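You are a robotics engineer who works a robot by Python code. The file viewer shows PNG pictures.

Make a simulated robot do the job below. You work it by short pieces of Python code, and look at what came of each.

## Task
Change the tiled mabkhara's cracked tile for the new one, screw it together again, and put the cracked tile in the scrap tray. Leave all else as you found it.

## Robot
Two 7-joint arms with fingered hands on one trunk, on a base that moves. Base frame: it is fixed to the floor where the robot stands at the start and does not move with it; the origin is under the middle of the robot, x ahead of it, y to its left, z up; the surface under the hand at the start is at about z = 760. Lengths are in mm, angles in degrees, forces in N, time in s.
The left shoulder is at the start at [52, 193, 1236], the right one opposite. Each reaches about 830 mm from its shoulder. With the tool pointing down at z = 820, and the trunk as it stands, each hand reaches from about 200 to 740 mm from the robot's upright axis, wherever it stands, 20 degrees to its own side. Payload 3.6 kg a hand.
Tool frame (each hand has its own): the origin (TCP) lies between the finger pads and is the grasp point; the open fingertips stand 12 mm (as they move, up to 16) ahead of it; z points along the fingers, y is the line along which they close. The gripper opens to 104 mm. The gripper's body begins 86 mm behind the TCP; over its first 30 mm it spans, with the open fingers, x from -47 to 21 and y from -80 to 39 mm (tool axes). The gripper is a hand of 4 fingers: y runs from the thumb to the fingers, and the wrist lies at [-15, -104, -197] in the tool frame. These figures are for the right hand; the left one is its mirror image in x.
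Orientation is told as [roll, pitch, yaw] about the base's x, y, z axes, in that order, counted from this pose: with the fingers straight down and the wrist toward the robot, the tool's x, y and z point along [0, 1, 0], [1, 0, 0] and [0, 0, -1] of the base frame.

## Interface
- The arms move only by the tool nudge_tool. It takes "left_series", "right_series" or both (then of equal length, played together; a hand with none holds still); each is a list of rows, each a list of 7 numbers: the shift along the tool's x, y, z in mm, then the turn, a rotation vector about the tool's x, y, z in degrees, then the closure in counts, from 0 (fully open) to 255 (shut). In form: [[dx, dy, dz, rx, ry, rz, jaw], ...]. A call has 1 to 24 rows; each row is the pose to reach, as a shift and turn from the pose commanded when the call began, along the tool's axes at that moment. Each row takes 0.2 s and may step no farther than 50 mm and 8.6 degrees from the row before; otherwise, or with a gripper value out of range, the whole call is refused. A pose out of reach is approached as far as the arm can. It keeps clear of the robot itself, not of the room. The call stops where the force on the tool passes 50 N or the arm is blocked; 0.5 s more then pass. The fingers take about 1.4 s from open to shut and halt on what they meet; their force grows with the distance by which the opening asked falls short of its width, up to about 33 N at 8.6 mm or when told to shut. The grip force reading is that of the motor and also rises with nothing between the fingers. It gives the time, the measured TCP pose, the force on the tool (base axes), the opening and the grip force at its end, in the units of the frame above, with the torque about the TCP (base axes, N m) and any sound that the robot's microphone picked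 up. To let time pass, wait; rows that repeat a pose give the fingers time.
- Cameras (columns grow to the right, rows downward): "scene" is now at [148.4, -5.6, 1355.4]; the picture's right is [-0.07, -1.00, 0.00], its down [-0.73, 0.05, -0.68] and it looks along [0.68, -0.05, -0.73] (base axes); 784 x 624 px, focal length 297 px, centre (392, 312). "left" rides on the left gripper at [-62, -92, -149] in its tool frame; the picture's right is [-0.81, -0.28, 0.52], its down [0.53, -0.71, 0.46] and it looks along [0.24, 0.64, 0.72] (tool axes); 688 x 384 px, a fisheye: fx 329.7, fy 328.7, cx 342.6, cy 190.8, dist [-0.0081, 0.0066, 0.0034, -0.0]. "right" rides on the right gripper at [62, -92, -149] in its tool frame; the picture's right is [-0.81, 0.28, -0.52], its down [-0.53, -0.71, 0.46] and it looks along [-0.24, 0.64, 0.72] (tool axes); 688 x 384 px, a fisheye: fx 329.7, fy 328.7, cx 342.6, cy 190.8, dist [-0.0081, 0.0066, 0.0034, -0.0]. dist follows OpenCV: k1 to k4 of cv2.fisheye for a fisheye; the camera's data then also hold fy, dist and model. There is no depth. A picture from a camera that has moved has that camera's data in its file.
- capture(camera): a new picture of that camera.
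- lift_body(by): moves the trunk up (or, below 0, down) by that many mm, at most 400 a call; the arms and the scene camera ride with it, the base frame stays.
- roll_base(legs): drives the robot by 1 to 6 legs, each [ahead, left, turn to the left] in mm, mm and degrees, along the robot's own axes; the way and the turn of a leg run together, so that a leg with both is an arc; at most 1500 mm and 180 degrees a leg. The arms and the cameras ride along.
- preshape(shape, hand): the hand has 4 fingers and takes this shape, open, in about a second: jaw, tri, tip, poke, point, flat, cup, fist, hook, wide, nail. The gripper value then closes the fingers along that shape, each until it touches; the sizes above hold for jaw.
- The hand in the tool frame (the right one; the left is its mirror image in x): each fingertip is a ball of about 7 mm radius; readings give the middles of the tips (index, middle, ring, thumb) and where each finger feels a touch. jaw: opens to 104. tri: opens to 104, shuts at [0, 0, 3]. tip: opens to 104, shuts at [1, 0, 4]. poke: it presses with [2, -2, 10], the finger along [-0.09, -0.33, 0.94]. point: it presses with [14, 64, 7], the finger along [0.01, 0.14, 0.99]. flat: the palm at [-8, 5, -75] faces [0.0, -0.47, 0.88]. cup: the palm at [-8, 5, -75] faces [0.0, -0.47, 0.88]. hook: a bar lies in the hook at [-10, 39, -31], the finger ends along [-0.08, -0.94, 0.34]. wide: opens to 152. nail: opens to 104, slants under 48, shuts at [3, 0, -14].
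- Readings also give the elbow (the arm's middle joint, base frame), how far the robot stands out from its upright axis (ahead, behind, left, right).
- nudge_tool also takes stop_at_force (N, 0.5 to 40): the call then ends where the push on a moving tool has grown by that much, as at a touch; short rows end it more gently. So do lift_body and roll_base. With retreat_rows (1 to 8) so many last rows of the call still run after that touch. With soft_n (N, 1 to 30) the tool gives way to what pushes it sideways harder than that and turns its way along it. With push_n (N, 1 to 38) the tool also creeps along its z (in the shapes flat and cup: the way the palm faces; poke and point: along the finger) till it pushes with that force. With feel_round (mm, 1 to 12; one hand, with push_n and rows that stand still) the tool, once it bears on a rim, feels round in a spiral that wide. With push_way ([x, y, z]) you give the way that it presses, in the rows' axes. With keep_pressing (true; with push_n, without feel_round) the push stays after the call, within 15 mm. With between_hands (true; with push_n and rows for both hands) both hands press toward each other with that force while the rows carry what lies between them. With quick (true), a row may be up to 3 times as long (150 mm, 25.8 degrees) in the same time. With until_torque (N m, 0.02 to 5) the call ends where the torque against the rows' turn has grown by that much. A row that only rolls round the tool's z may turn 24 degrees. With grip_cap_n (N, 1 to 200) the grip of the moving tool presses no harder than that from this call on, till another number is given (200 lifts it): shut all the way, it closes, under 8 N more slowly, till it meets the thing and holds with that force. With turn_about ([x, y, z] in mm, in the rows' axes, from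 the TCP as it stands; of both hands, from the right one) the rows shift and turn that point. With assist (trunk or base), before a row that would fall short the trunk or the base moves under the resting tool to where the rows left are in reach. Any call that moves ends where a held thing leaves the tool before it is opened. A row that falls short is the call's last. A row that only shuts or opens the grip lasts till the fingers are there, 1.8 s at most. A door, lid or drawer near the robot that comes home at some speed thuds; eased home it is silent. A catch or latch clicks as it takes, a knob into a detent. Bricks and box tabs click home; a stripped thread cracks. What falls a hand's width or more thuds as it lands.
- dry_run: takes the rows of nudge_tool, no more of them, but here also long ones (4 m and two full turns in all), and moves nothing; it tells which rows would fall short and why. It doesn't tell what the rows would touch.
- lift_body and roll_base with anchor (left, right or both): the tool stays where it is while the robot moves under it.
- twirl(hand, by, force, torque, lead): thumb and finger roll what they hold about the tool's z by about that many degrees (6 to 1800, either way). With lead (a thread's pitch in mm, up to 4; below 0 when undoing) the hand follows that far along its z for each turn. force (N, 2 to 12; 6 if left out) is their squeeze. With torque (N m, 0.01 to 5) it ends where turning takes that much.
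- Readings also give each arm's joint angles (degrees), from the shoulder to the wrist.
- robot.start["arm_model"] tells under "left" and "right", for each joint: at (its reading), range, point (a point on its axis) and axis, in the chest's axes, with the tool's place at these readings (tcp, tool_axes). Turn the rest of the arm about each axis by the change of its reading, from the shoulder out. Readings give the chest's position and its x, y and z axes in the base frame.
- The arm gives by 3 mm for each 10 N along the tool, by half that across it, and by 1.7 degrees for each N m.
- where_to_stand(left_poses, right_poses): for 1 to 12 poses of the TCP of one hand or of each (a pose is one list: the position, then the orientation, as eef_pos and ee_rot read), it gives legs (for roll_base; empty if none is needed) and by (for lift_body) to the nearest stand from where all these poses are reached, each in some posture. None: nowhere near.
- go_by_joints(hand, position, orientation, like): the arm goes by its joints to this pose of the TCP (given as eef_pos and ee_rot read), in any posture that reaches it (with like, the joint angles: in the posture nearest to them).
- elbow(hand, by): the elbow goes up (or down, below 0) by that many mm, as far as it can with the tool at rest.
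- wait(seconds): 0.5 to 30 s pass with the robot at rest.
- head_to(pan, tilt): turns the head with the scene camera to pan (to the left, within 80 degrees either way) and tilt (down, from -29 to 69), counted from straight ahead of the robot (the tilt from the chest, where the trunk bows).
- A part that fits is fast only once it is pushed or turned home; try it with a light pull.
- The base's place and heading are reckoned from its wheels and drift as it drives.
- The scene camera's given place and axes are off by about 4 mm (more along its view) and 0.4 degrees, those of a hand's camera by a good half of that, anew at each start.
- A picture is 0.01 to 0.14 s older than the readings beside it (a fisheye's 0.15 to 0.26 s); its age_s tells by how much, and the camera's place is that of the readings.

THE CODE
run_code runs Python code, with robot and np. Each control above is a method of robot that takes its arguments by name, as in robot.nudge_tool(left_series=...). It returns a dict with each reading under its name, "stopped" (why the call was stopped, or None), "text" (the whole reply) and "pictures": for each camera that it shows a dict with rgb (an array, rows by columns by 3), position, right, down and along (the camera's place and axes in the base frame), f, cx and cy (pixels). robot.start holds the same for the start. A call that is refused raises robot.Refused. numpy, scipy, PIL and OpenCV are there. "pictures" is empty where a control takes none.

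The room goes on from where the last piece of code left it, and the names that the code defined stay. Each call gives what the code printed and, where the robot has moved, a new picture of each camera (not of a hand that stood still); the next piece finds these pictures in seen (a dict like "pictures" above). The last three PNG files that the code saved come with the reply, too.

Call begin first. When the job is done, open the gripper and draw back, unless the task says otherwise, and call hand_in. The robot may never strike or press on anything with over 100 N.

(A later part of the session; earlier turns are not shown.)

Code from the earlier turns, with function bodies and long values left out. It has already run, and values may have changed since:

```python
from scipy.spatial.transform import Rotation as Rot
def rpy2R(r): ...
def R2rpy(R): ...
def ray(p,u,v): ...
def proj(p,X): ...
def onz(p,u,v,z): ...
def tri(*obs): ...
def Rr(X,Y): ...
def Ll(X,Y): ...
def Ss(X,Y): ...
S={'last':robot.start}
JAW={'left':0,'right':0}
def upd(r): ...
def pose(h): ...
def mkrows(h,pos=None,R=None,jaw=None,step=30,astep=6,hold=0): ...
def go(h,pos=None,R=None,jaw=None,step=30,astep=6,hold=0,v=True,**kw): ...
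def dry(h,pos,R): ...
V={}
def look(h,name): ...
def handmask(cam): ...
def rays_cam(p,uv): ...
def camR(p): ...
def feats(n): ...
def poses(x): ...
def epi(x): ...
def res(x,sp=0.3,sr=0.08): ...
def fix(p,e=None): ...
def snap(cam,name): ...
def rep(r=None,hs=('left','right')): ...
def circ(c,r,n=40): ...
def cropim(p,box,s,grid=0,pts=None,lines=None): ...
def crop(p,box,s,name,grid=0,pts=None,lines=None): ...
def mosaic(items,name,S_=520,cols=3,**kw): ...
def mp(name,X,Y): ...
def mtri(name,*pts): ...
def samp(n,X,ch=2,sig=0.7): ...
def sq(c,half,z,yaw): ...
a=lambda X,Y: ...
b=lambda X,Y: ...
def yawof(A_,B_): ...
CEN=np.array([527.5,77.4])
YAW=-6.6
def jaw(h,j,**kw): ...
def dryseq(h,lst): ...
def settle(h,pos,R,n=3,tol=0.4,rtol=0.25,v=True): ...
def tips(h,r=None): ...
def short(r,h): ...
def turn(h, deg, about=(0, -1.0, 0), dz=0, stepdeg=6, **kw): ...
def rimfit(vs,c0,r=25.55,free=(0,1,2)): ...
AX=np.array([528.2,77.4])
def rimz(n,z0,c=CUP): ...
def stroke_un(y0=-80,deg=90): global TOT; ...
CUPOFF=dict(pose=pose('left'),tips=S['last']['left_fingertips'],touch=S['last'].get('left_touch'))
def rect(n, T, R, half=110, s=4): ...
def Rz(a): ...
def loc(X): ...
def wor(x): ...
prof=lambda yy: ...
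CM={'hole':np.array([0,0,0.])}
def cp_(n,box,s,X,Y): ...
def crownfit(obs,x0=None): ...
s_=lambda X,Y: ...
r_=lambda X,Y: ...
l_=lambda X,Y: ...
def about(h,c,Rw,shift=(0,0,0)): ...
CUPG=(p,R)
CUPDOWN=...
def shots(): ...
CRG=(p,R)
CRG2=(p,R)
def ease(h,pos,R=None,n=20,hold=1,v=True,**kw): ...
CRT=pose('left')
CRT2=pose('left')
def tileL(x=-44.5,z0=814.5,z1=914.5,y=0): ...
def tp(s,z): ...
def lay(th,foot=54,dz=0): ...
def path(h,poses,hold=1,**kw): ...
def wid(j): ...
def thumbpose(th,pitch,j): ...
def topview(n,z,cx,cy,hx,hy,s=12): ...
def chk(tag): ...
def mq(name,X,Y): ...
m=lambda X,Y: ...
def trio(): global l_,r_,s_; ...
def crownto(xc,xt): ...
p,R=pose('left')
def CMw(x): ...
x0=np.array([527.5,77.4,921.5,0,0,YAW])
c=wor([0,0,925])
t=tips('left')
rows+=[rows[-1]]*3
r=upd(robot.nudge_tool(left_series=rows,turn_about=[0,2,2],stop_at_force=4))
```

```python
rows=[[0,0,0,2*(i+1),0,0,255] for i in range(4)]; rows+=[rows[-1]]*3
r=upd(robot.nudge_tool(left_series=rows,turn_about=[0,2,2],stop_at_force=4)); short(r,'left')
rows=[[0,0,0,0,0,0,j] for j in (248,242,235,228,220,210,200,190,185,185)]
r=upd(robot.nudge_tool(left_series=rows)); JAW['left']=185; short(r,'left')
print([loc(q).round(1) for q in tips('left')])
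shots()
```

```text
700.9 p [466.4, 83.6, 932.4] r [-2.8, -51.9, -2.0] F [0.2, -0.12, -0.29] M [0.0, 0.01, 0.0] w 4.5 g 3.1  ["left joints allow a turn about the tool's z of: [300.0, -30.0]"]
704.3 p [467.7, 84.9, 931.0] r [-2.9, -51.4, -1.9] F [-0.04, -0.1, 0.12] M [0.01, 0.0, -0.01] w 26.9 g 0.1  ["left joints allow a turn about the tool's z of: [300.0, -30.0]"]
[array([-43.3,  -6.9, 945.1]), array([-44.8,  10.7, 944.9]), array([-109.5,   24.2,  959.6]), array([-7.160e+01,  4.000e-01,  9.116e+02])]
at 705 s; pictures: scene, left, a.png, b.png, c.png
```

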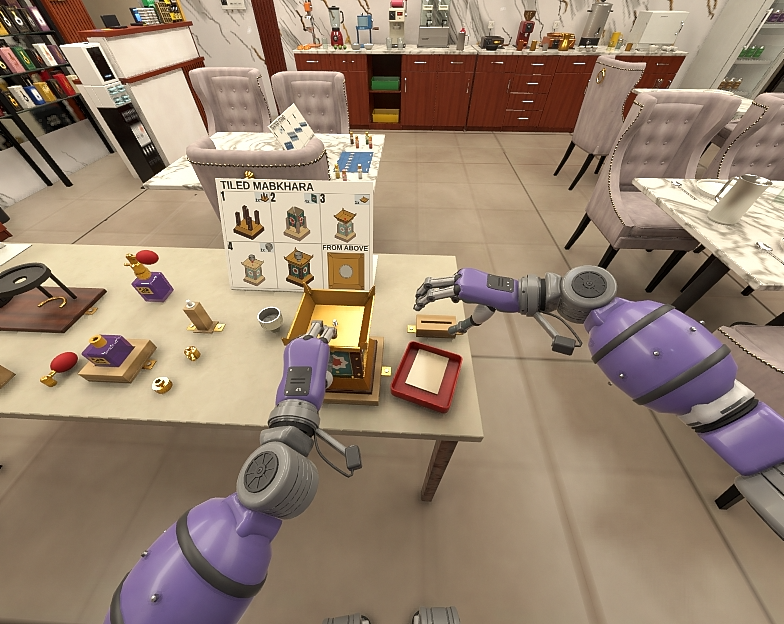

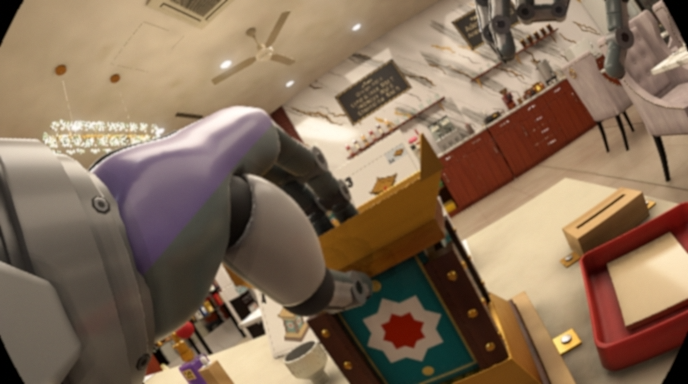

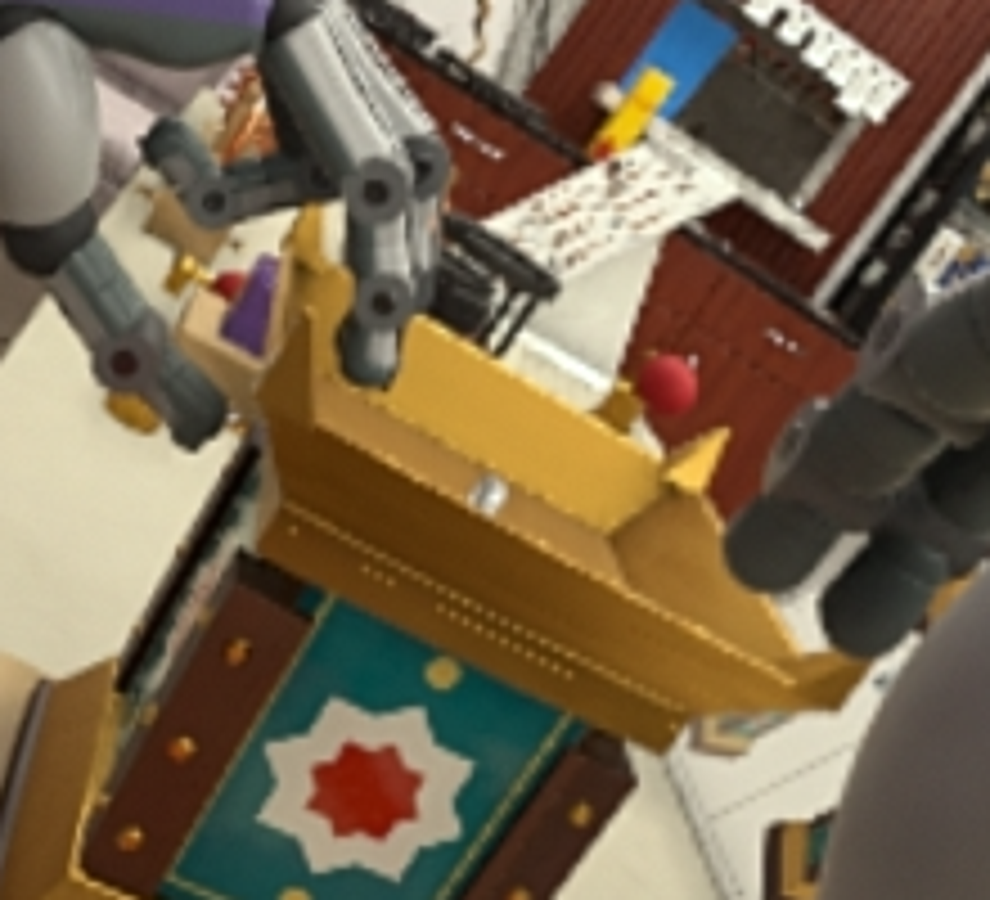

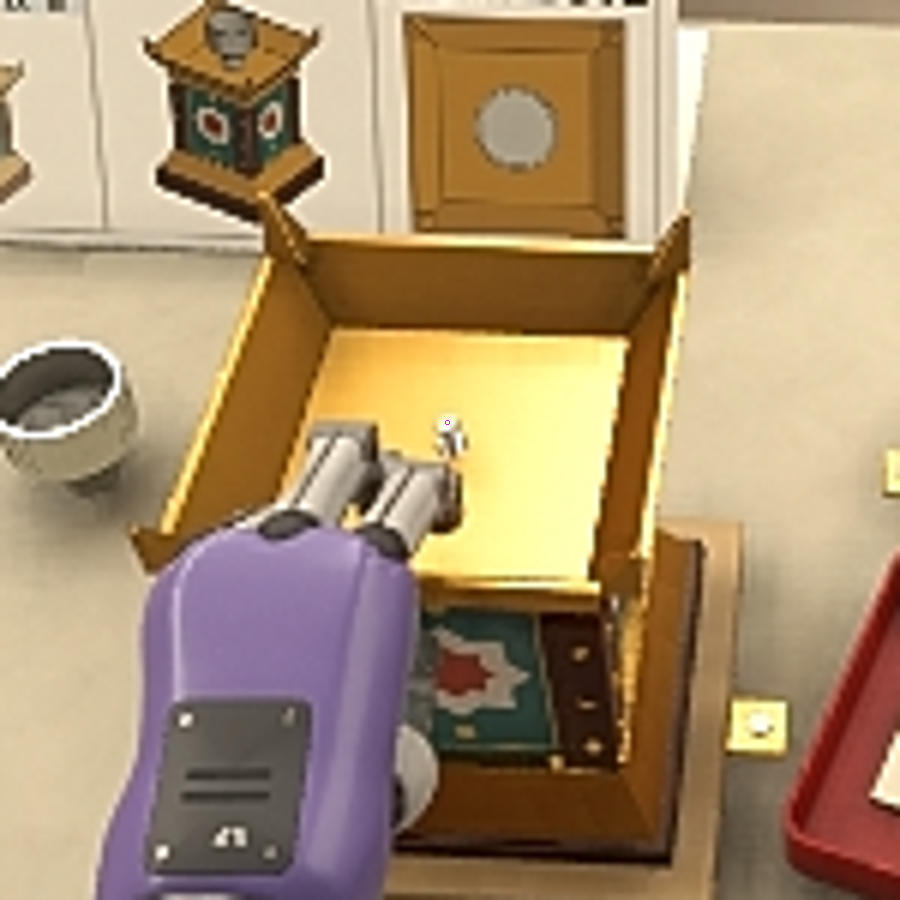

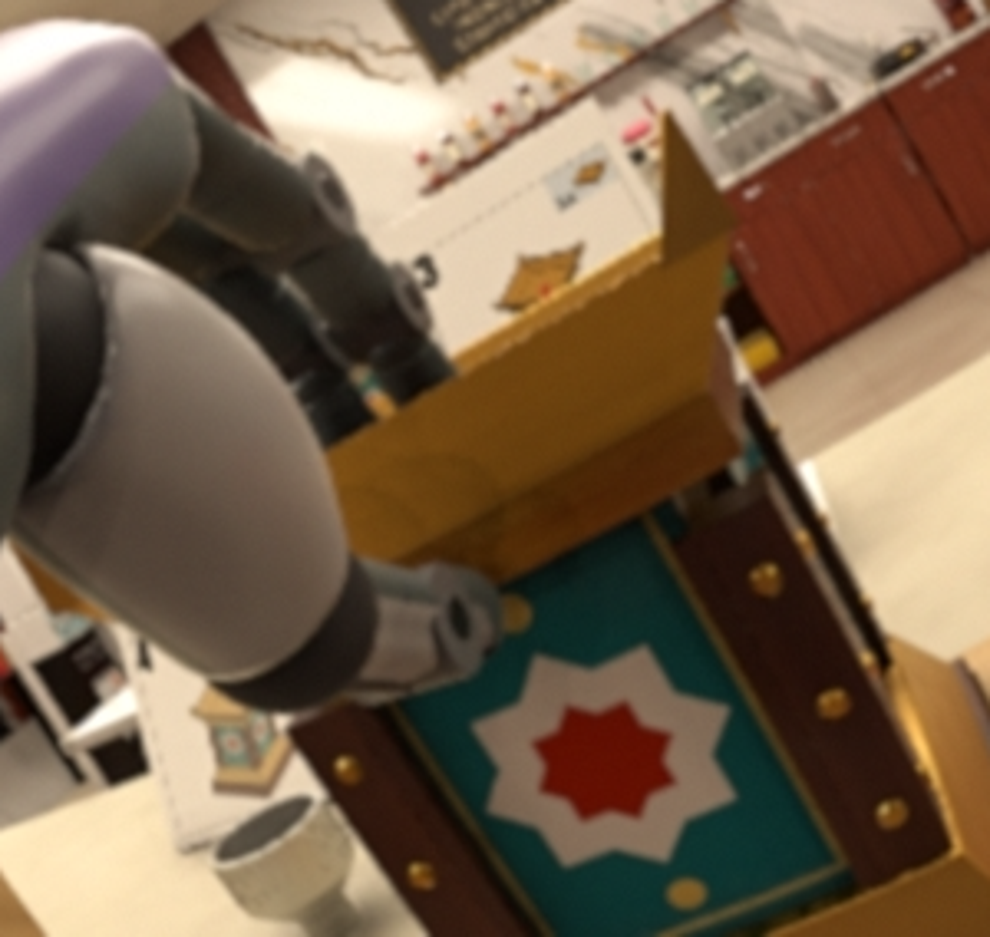

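```python
p,R=pose('left'); d=Rz(YAW)@np.array([-0.6,0,0.8])
r=ease('left',p+50*d,R,n=12,hold=1,v=False,stop_at_force=3); short(r,'left')
p,R=pose('left')
r=go('left',p+[-30,20,30],R,step=12,hold=2,v=False); short(r,'left')
look('right','re'); snap('scene','se'); snap('left','le')
c=wor([0,0,925]); x0=np.array([527.5,77.4,921.5,0,0,YAW])
mosaic([('re',c,85),('se',c,95),('s0',c,95),('le',wor([0,0,915]),85)],'a.png',S_=760,cols=2,lines=[sq(CEN,53,908.5,YAW)],pts=CMw(x0))
print(S['last']['text'])
```

```text
708.0 p [435.9, 89.5, 973.1] r [-2.9, -51.4, -1.9] F [-0.5, -0.4, 1.4] M [-0.04, -0.03, 0.03] w 27.0 g 0.0  ["left joints allow a turn about the tool's z of: [300.0, -30.0]"]
709.6 p [407.2, 107.6, 1002.9] r [-2.9, -51.4, -1.9] F [0.03, 0.16, 0.09] M [-0.02, 0.0, 0.02] w 27.0 g 0.1  ["left joints allow a turn about the tool's z of: [0.0, -30.0]"]
clock: 710.1
left_eef_pos: [407.3, 107.6, 1002.8]
left_ee_rot: [-2.9, -51.4, -1.9]
left_wrist_force: [-0.5, 0.1, -0.3]
left_mean force: [-0.13, 0.01, 0.25]
left_moment: [0.01, -0.01, -0.03]
left_gripper_width: 27.0
left_finger_force: 0.2
left_shape: tri
left_fingertips: [[-8.6, 21.2, 4.4], [9.0, 21.0, 3.6], [24.8, -7.1, -56.0], [0.9, -22.2, 3.2]]
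left_joint angles: [5.4, 32.4, -33.8, 143.7, -51.8, -49.3, 62.7]
left_elbow: [0.1, 346.5, 968.9]
right_eef_pos: [498.4, -109.6, 965.5]
right_ee_rot: [0.1, -38.0, 70.0]
right_wrist_force: [0.6, -0.3, -0.2]
right_mean force: [0.17, 0.04, -0.15]
right_moment: [0.01, -0.03, 0.01]
right_gripper_width: 68.4
right_finger_force: 0.1
right_shape: tri
right_fingertips: [[9.2, 41.2, 3.8], [-7.9, 39.7, 3.8], [-25.4, -6.4, -55.9], [0.4, -41.8, 3.2]]
right_joint angles: [46.8, 46.0, -29.8, 95.8, -64.4, 50.0, 112.4]
right_elbow: [170.6, -405.9, 1043.7]
trunk travel left (down, up): [-463.0, 73.0]
robot x, y, heading: [0.5, 4.1, -0.2]
stands out: [538.0, 260.0, 421.0, 484.0]
chest position: [33.0, 0.6, 1243.1]
chest axes: [[0.9313, 0.0, -0.3641], [0.0, 1.0, 0.0], [0.3641, 0.0, 0.9313]]
head pan, tilt: [-3.9, 47.2]
at 710 s; pictures: scene, left, a.png
```

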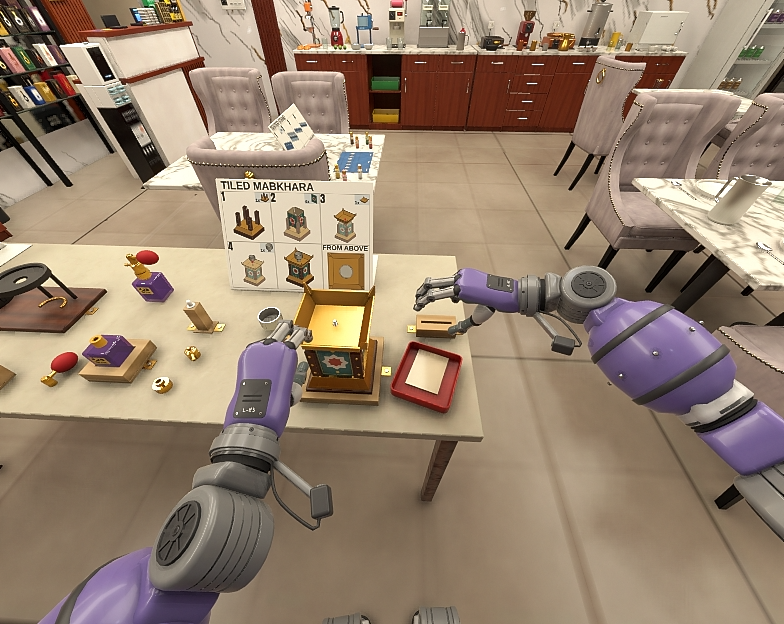

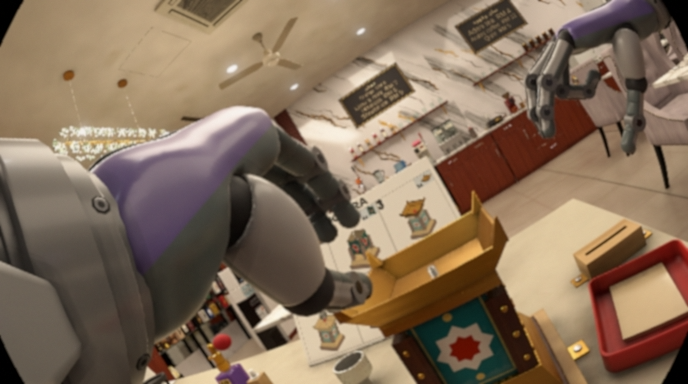

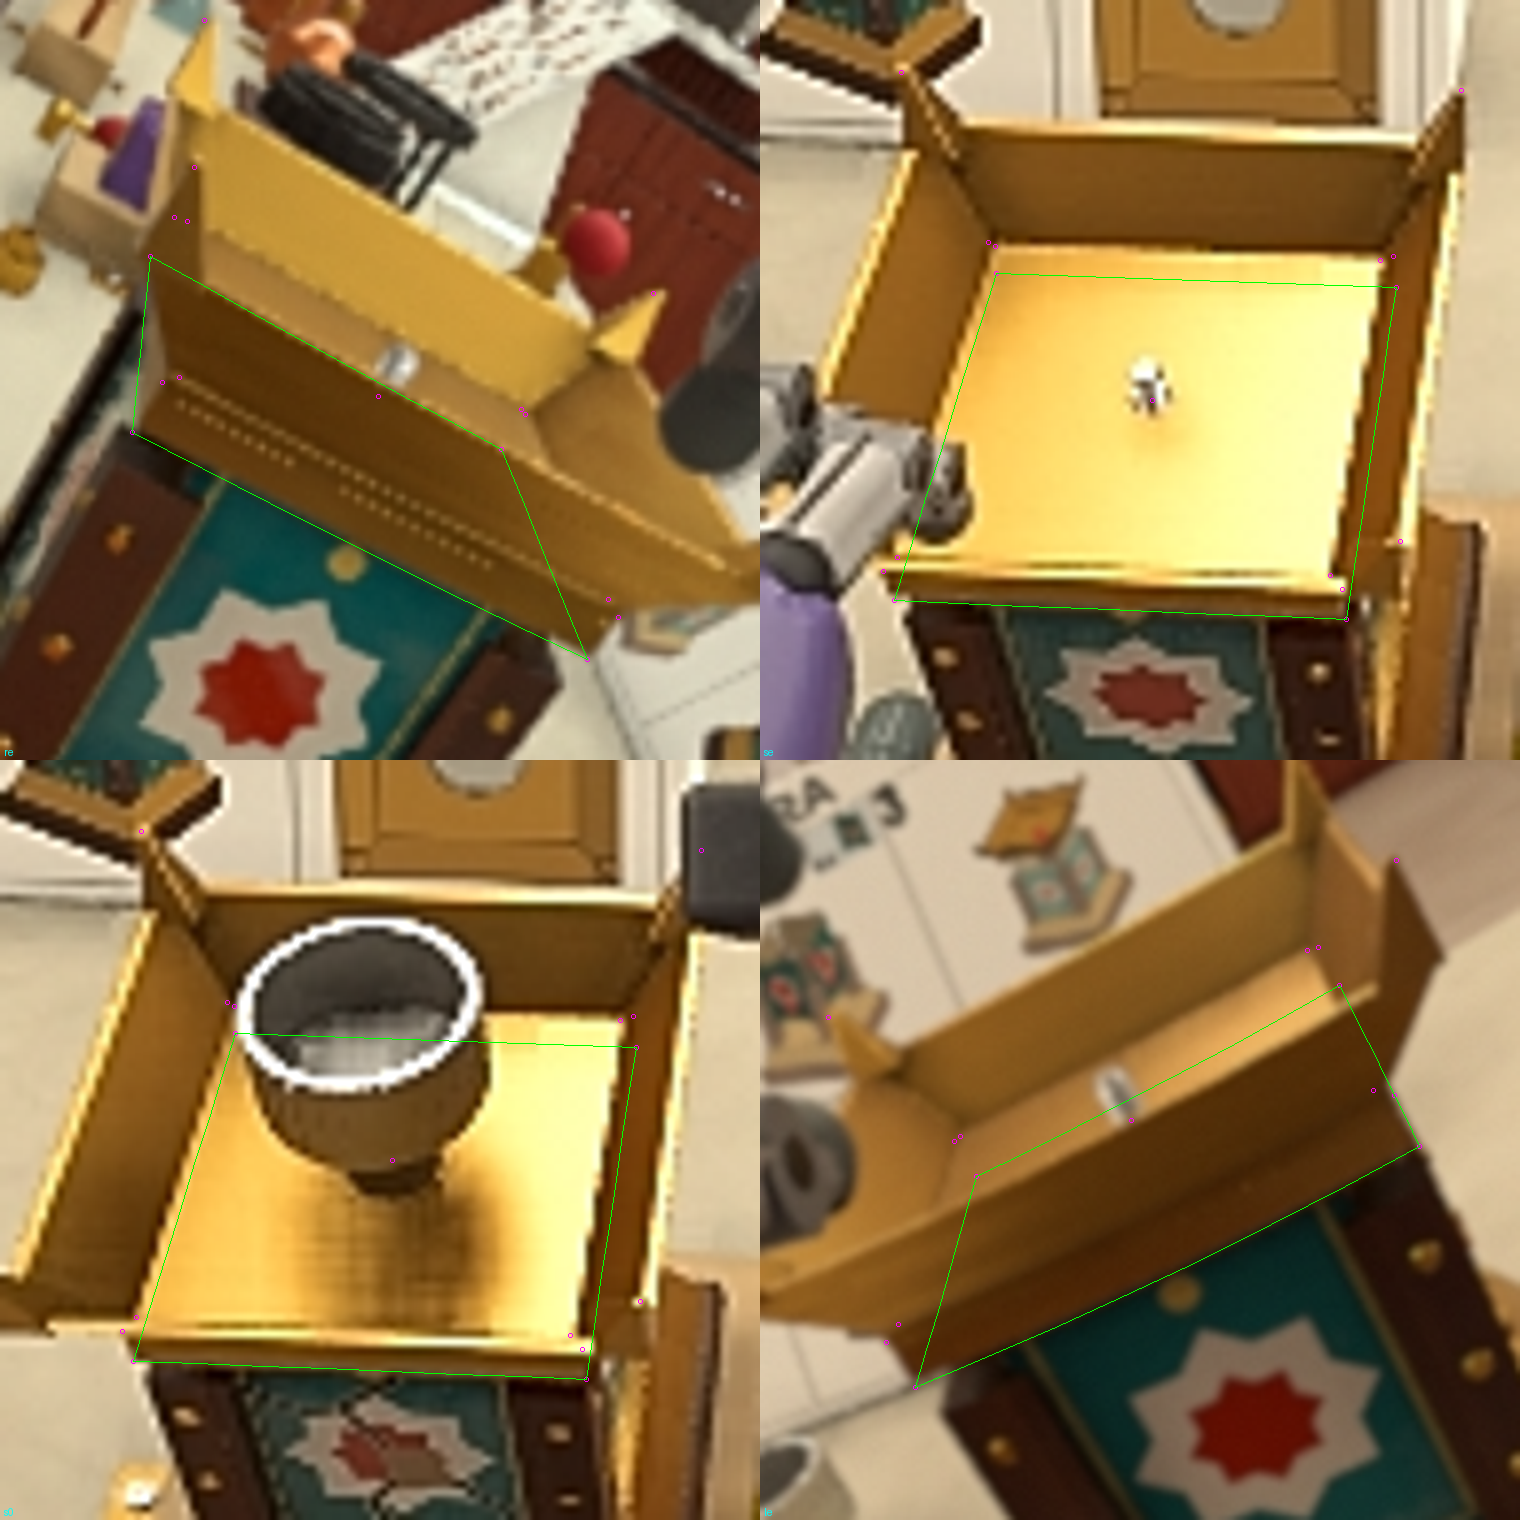

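```python
print(dryseq('left',[([440,200,1020],[0,-30,0]),([600,280,960],[0,0,-25]),([663.0,266.2,865],[0,0,-25.3]),([663.0,266.2,804.3],[0,0,-25.3])]))
print(CUPDOWN,CUPOFF,CUPG,AX)
```

```text
left hand would fall short: row 1, 2 (row 1: joint 4 at its end (1 is at the shoulder); short by 100.0 mm and 22.0 degrees; another posture of the arm reaches the last pose; with assist the robot looks for a place from which the rows are in reach)
left fingertips at the last pose, as now bent (base frame): [[679.0, 248.0, 800.0], [687.0, 264.0, 800.0], [668.0, 291.0, 860.0], [644.0, 276.0, 801.0]]
None
(array([663. , 266.2, 804.3]), array([[ 4.27352005e-01,  9.04082550e-01, -2.23763032e-03],
       [ 9.04070157e-01, -4.27357863e-01, -4.73374353e-03],
       [-5.23596383e-03,  4.33680869e-19, -9.99986292e-01]])) {'pose': (array([528.2,  78.7, 972.3]), array([[-1.73648178e-01,  9.84801753e-01,  3.43762058e-03],
       [ 9.84807753e-01,  1.73647120e-01,  6.06145257e-04],
       [-5.42101086e-20,  3.49065142e-03, -9.99993908e-01]])), 'tips': [[-8.2, 28.9, 4.4], [9.4, 29.2, 4.3], [25.5, -3.9, -64.8], [0.1, -33.3, 2.5]], 'touch': [[-6.8, 24.7, 4.0], [8.4, 24.4, 3.4], None, [-0.4, -27.4, 3.5]]} (array([528.2, 291.7, 805.6]), array([[ 0.42734745,  0.90408255, -0.0029835 ],
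       [ 0.90406052, -0.42735786, -0.00631164],
       [-0.00698126,  0.        , -0.99997563]])) [528.2  77.4]
at 710 s; pictures: scene
```

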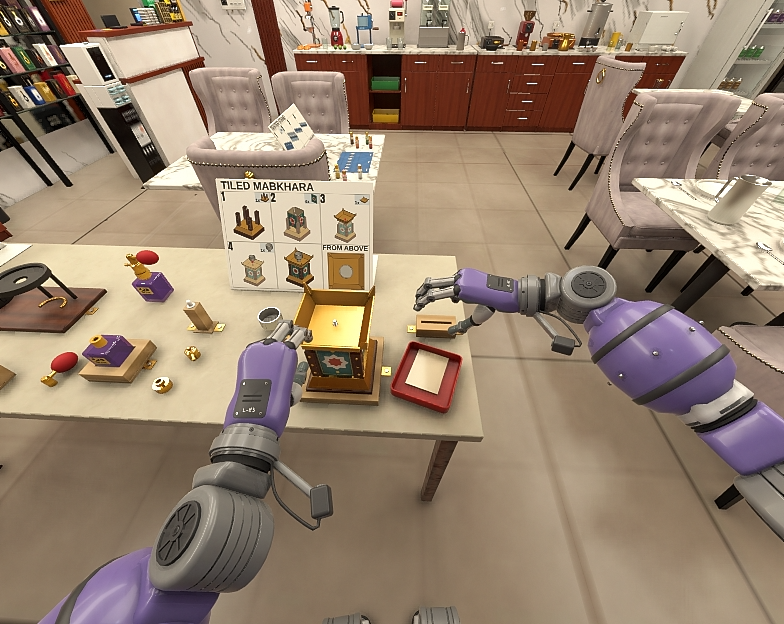

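```python
dryseq('left',[([470,200,1015],[0,-51,-5]),([560,260,1000],[0,-30,-20]),([620,275,960],[0,0,-25]),([663.0,266.2,865],[0,0,-25.3]),([663.0,266.2,804.3],[0,0,-25.3])])
```

```text
every row is in reach
left fingertips at the last pose, as now bent (base frame): [[679.0, 248.0, 800.0], [687.0, 264.0, 800.0], [668.0, 291.0, 860.0], [644.0, 276.0, 801.0]]
at 710 s; pictures: scene
```

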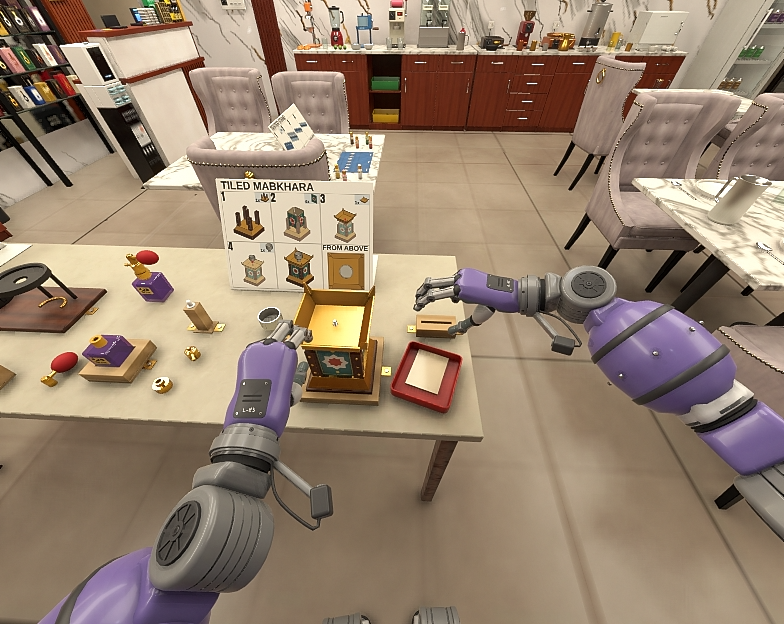

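```python
go('left',[440,190,1015],[0,-51,-5],step=20,v=False)
go('left',[560,260,1000],[0,-30,-20],step=25,jaw=60,v=False)
r=go('left',[620,275,960],[0,0,-25],step=25,astep=5,v=False); short(r,'left'); print(r['left_joint angles'])
r=go('left',[663.2,265.2,865],[0,0,-25.3],step=15,hold=2,v=False); short(r,'left'); print(r['left_joint angles'])
look('left','cp0'); snap('scene','se')
c=rimfit(['cp0','se'],[663.4,264.5,816],free=[0,1]); print(c, rimfit(['cp0'],[663.4,264.5,816],free=[0,1]), rimfit(['se'],[663.4,264.5,816],free=[0,1]))
mosaic([('cp0',c,70),('se',c,70)],'a.png',S_=700,cols=2,lines=[circ(c,25.55,60)])
```

```text
714.9 p [618.6, 274.0, 961.1] r [0.1, 0.1, -25.3] F [-0.3, 0.2, -0.6] M [0.02, 0.0, 0.01] w 81.4 g 0.2  ["left joints allow a turn about the tool's z of: [50.0, -130.0]"]
[85.0, 50.5, -61.9, 77.7, 74.2, -56.3, -3.2]
717.1 p [662.4, 266.1, 864.2] r [0.2, -0.1, -25.1] F [0.01, 0.19, -0.32] M [-0.02, -0.02, 0.02] w 81.4 g 0.1  ["left joints allow a turn about the tool's z of: [20.0, -100.0]"]
[81.6, 35.5, -62.9, 50.7, 77.6, -45.8, -19.4]
[663.22 264.36 816.  ] [663.43 264.42 816.  ] [663.18 264.29 816.  ]
at 718 s; pictures: scene, left, a.png
```

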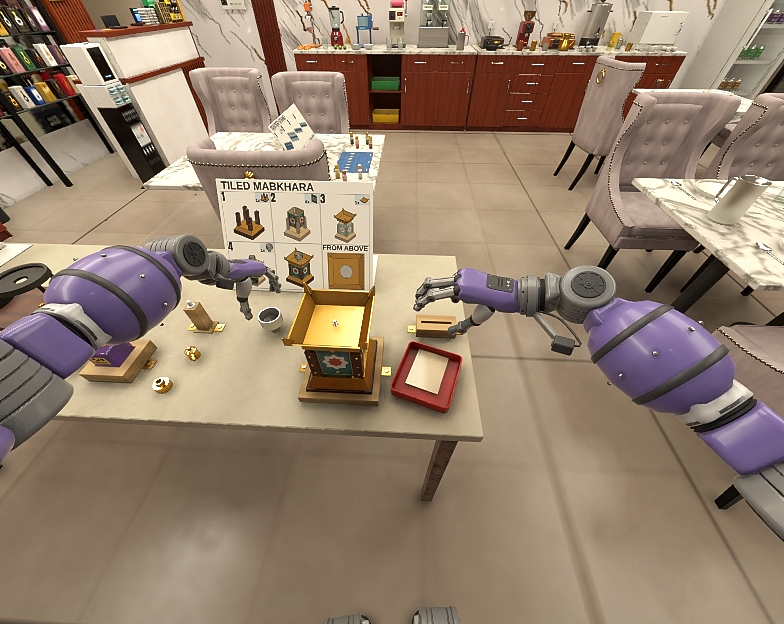

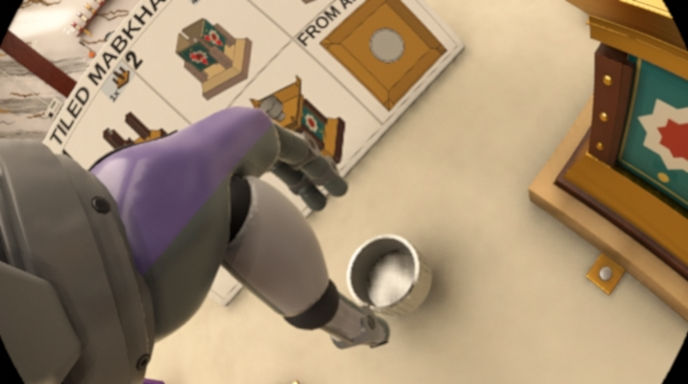

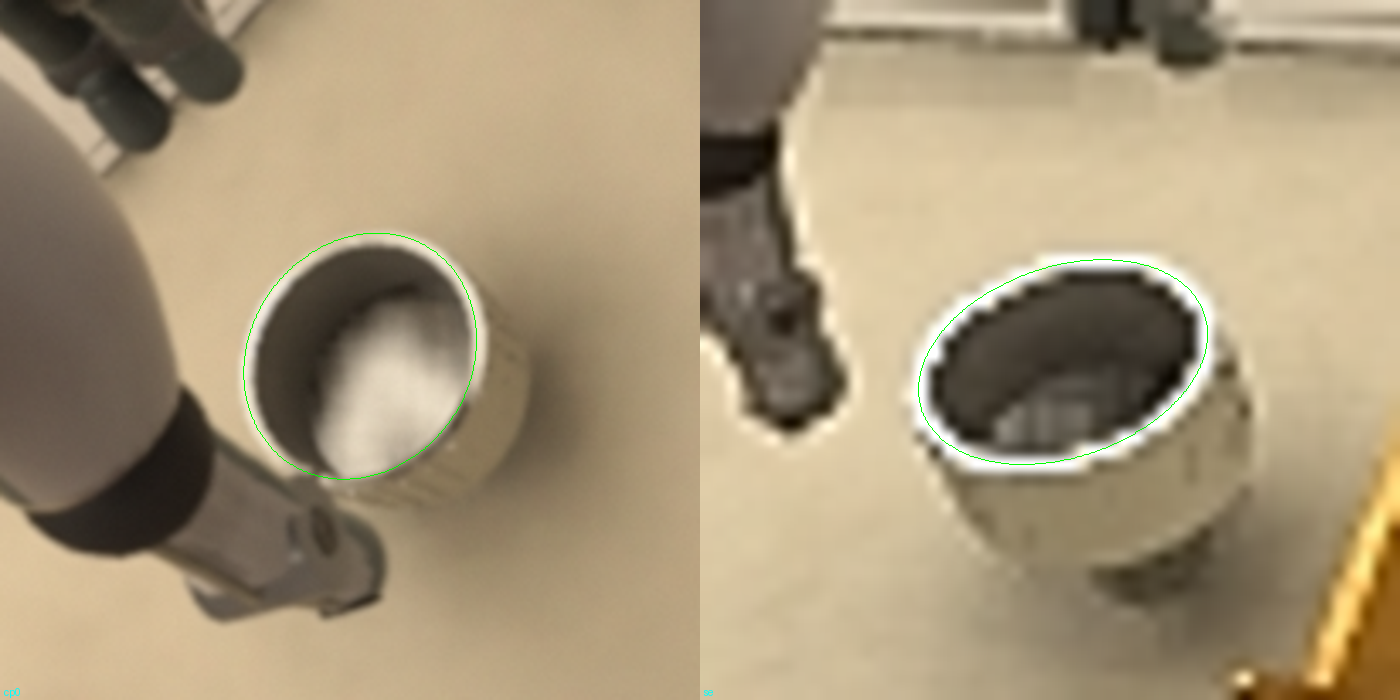

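```python
r=go('left',[663.6,264.3,825],[0,0,-25.3],step=10,hold=2,v=False,stop_at_force=3); short(r,'left')
r=go('left',[663.6,264.3,805],[0,0,-25.3],step=5,hold=2,v=False,stop_at_force=3); short(r,'left')
settle('left',np.array([663.6,264.3,805]),[0,0,-25.3],n=3,tol=0.6,rtol=0.3,v=False); short(S['last'],'left')
look('left','cp1'); snap('scene','se')
c=rimfit(['cp1'],[663.4,264.5,816],free=[0,1]); p,R=pose('left'); print(c,(R.T@(c-p)).round(1))
mosaic([('cp1',c,70),('se',c,70)],'a.png',S_=700,cols=2,lines=[circ(c,25.55,60)])
```

```text
719.8 p [664.8, 263.9, 825.6] r [-0.1, 0.3, -25.3] F [0.19, 0.14, -0.33] M [0.01, 0.01, -0.02] w 81.4 g 0.1  ["left joints allow a turn about the tool's z of: [0.0, 0.0]"]
721.3 p [663.7, 265.0, 804.3] r [0.1, -0.1, -25.1] F [0.4, -0.2, 0.32] M [0.0, 0.02, -0.03] w 81.4 g 0.1  ["left joints allow a turn about the tool's z of: [0.0, 0.0]"]
723.4 p [665.0, 265.0, 804.9] r [-0.1, 0.4, -25.0] F [-0.29, -0.09, -0.17] M [-0.01, -0.03, -0.03] w 81.4 g 0.1  ["left joints allow a turn about the tool's z of: [0.0, 0.0]"]
[663.49 263.53 816.  ] [ -2.   -0.9 -10.9]
at 724 s; pictures: scene, left, a.png
```

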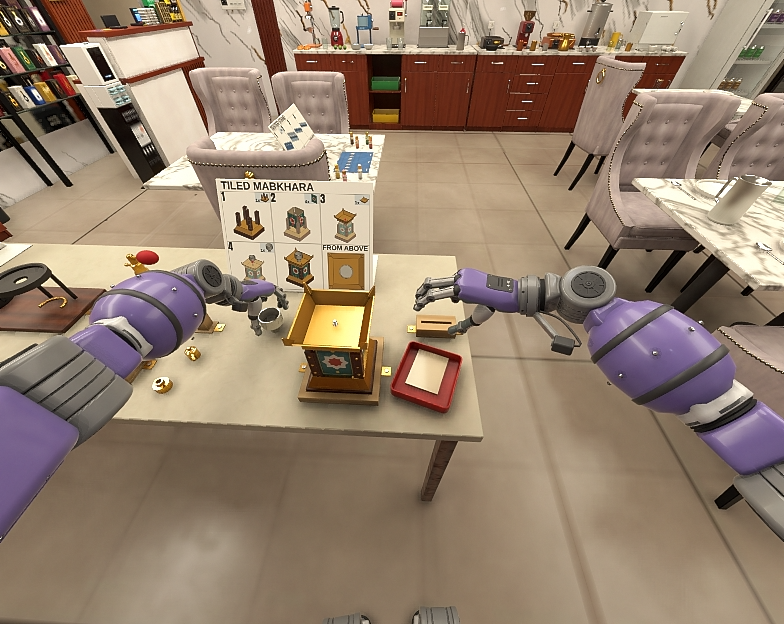

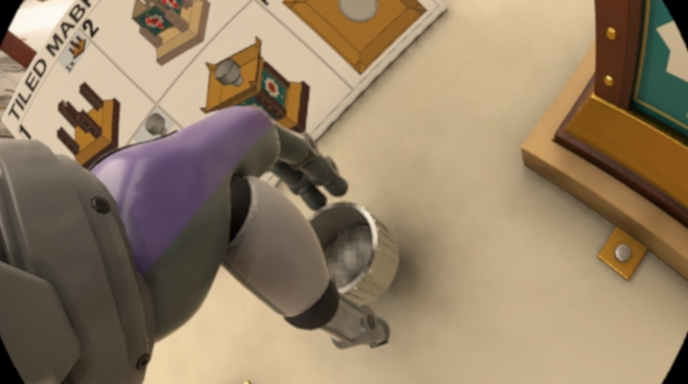

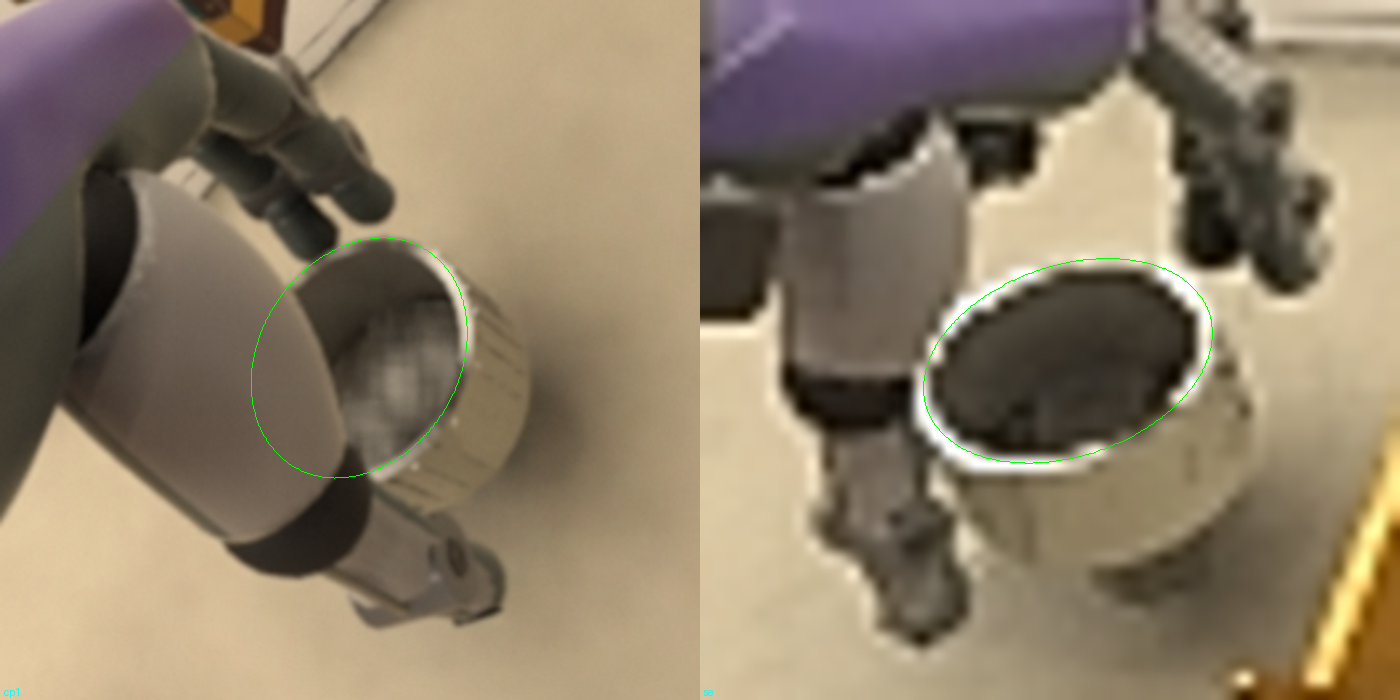

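```python
r=upd(robot.nudge_tool(left_series=[[-1.3,0,0,0,0,0,60]]*3)); short(r,'left')
rows=[[0,0,0,0,0,0,j] for j in (85,105,118,128,136,144,152,255,255)]
r=upd(robot.nudge_tool(left_series=rows,grip_cap_n=10)); JAW['left']=255; short(r,'left')
print(r['left_fingertips']); print([ (k,r[k]) for k in r if 'touch' in k])
look('left','cp2'); snap('scene','se')
c=rimfit(['cp2','se'],[663.4,264.5,816],free=[0,1]); p,R=pose('left'); print(c,(R.T@(c-p)).round(1))
mosaic([('cp2',c,70),('se',c,70)],'a.png',S_=700,cols=2,lines=[circ(c,25.55,60)])
```

```text
724.7 p [663.9, 262.5, 804.4] r [0.0, 0.4, -25.1] F [-0.13, 0.37, 0.29] M [-0.02, 0.0, 0.01] w 81.4 g 0.0  ["left joints allow a turn about the tool's z of: [0.0, 0.0]"]
728.2 p [664.0, 262.5, 804.6] r [-0.1, 0.2, -25.2] F [0.01, -0.04, 0.0] M [-0.01, -0.02, 0.0] w 44.9 g 10.2  ["left joints allow a turn about the tool's z of: [0.0, 0.0]"]
[[-9.6, 29.5, 3.9], [9.1, 32.2, 3.7], [24.6, -5.8, -63.9], [0.0, -30.2, 3.0]]
[('left_touch', [[-7.1, 24.5, 3.9], [8.7, 26.8, 4.1], None, [0.5, -25.2, 2.5]])]
[666.19 263.97 816.  ] [  2.3   1.5 -11.6]
at 729 s; pictures: scene, left, a.png
```

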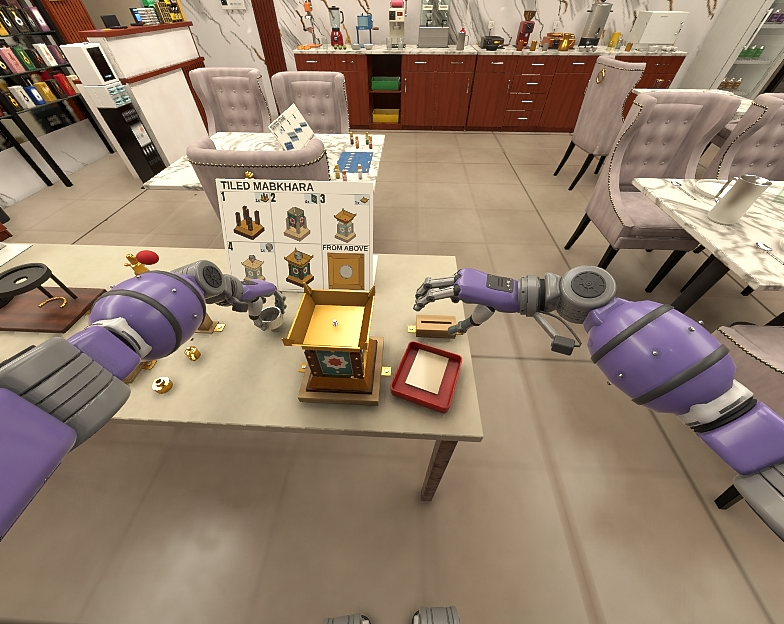

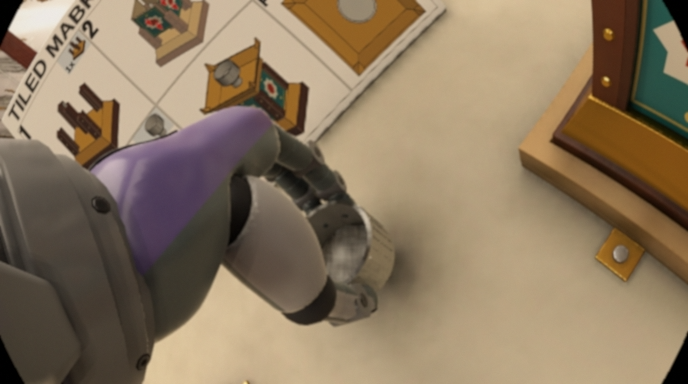

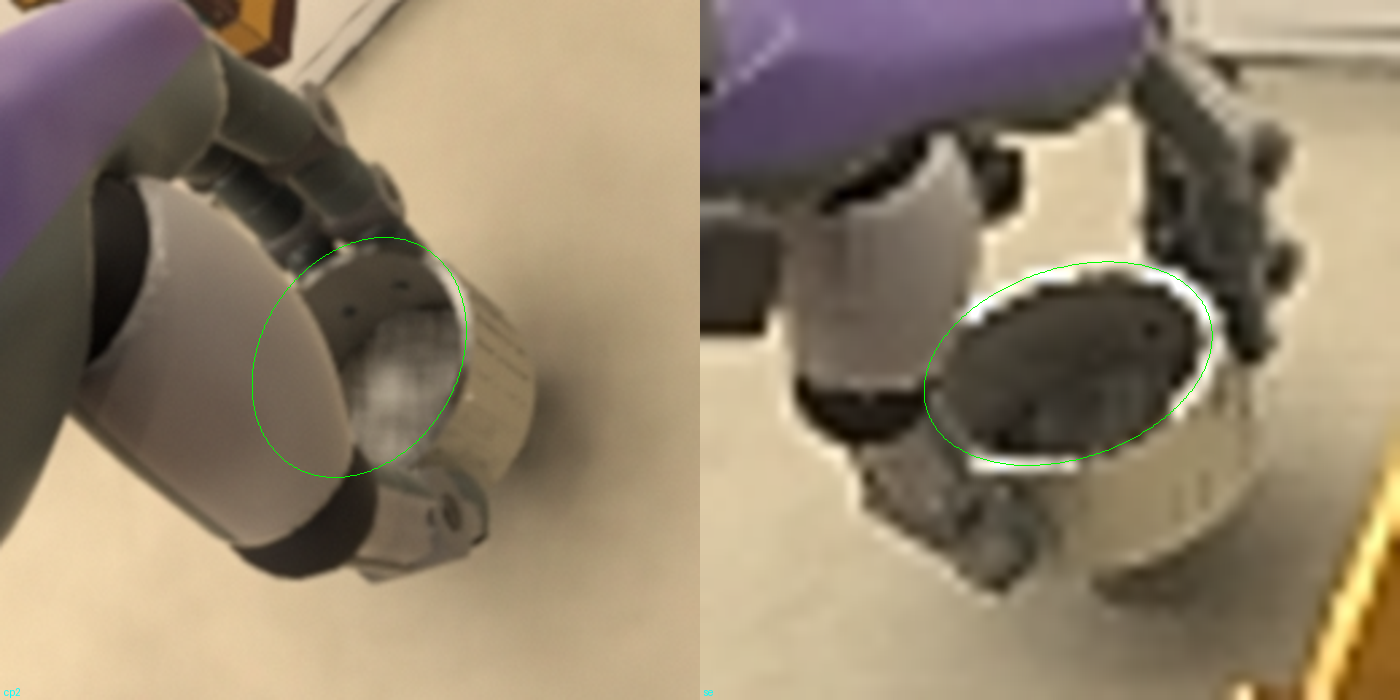

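```python
p,R=pose('left')
r=ease('left',p+[-2,0,40],R,n=10,hold=3,v=False); short(r,'left')
r=ease('left',[630,250,960],R,n=14,hold=3,v=False); short(r,'left'); print(r['left_joint angles'],r['left_touch'])
dryseq('left',[([580,190,1040],[0,0,-25]),([528.2,77.4,1040],[0,0,-25]),([528.2,77.4,975],[0,0,-25]),([528.2,77.4,970],[0,0,10]),([528.2,77.4,970],[0,0,-35]),([528.2,77.4,970],[0,0,-80])])
```

```text
731.4 p [661.5, 263.3, 844.4] r [-0.1, 0.5, -25.2] F [0.1, 0.16, -0.53] M [0.0, -0.02, 0.05] w 45.4 g 10.0  ["left joints allow a turn about the tool's z of: [10.0, -100.0]"]
734.9 p [630.5, 249.2, 960.5] r [0.2, -0.1, -25.1] F [-0.06, -0.02, -0.5] M [0.01, -0.01, 0.02] w 45.4 g 10.5  ["left joints allow a turn about the tool's z of: [50.0, -130.0]"]
[87.5, 47.3, -64.8, 76.5, 72.5, -55.8, 0.0] [[-7.1, 24.9, 4.9], [8.2, 26.9, 4.0], None, [0.1, -25.2, 3.1]]
every row is in reach
left fingertips at the last pose, as now bent (base frame): [[524.0, 46.0, 966.0], [542.0, 47.0, 966.0], [552.0, 86.0, 1035.0], [522.0, 107.0, 967.0]]
at 735 s; pictures: scene, left
```

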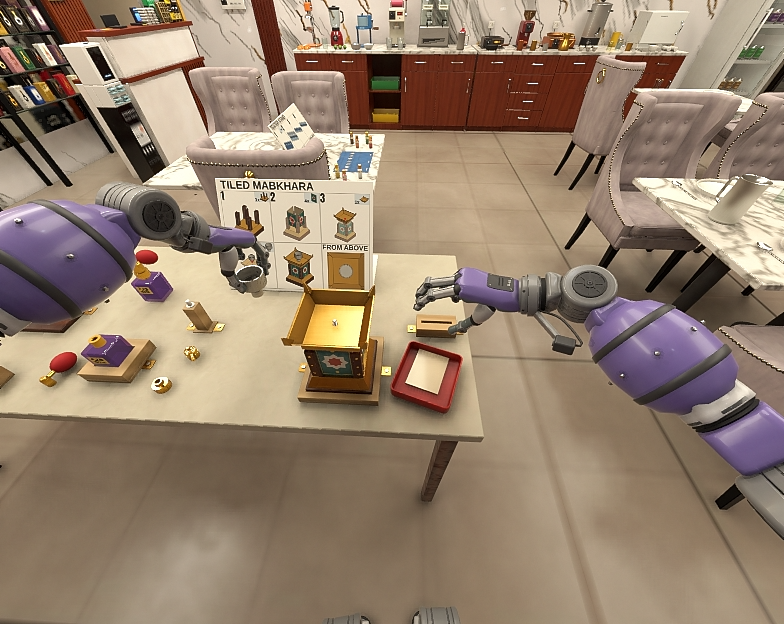

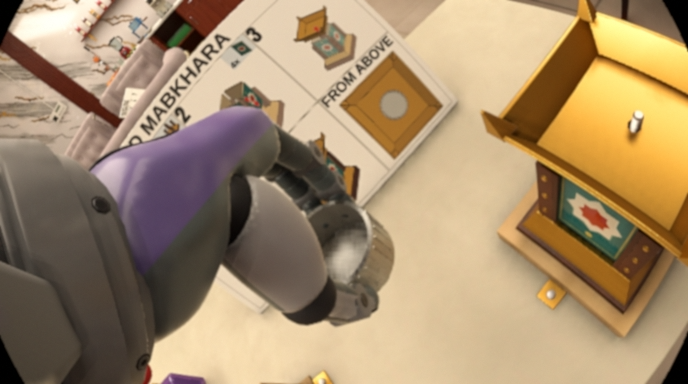

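```python
r=ease('left',[585,195,1040],[0,0,-20],n=12,hold=1,v=False); short(r,'left')
r=ease('left',[528.2,77.4,1030],[0,0,5],n=16,hold=3,v=False); short(r,'left'); print(r['left_joint angles'],r['left_touch'])
look('right','re'); snap('scene','se'); snap('left','le')
p,R=pose('left'); c=p+[0,0,-18]
L_=[circ(p+R@[0,0,-11.3],25.55,60),np.array([p+R@[0,0,-11.3],p+R@[0,0,44.5]])]
mosaic([('re',c,55),('se',c,55),('le',c,55)],'a.png',S_=640,cols=3,lines=L_)
```

```text
737.7 p [584.6, 195.8, 1040.9] r [-0.3, 0.3, -20.2] F [0.6, -0.2, 0.0] M [-0.01, 0.01, -0.01] w 45.4 g 10.1  ["left joints allow a turn about the tool's z of: [90.0, -150.0]"]
741.6 p [528.5, 76.3, 1029.3] r [0.1, -0.4, 4.9] F [-0.14, 0.06, -1.07] M [0.01, 0.0, 0.01] w 45.4 g 9.6  ["left joints allow a turn about the tool's z of: [210.0, -120.0]"]
[93.4, 33.8, -70.2, 111.5, 42.6, -94.6, 72.6] [[-6.7, 25.5, 3.2], [7.6, 27.0, 3.7], None, [-0.1, -24.6, 3.8]]
at 742 s; pictures: scene, left, a.png
```

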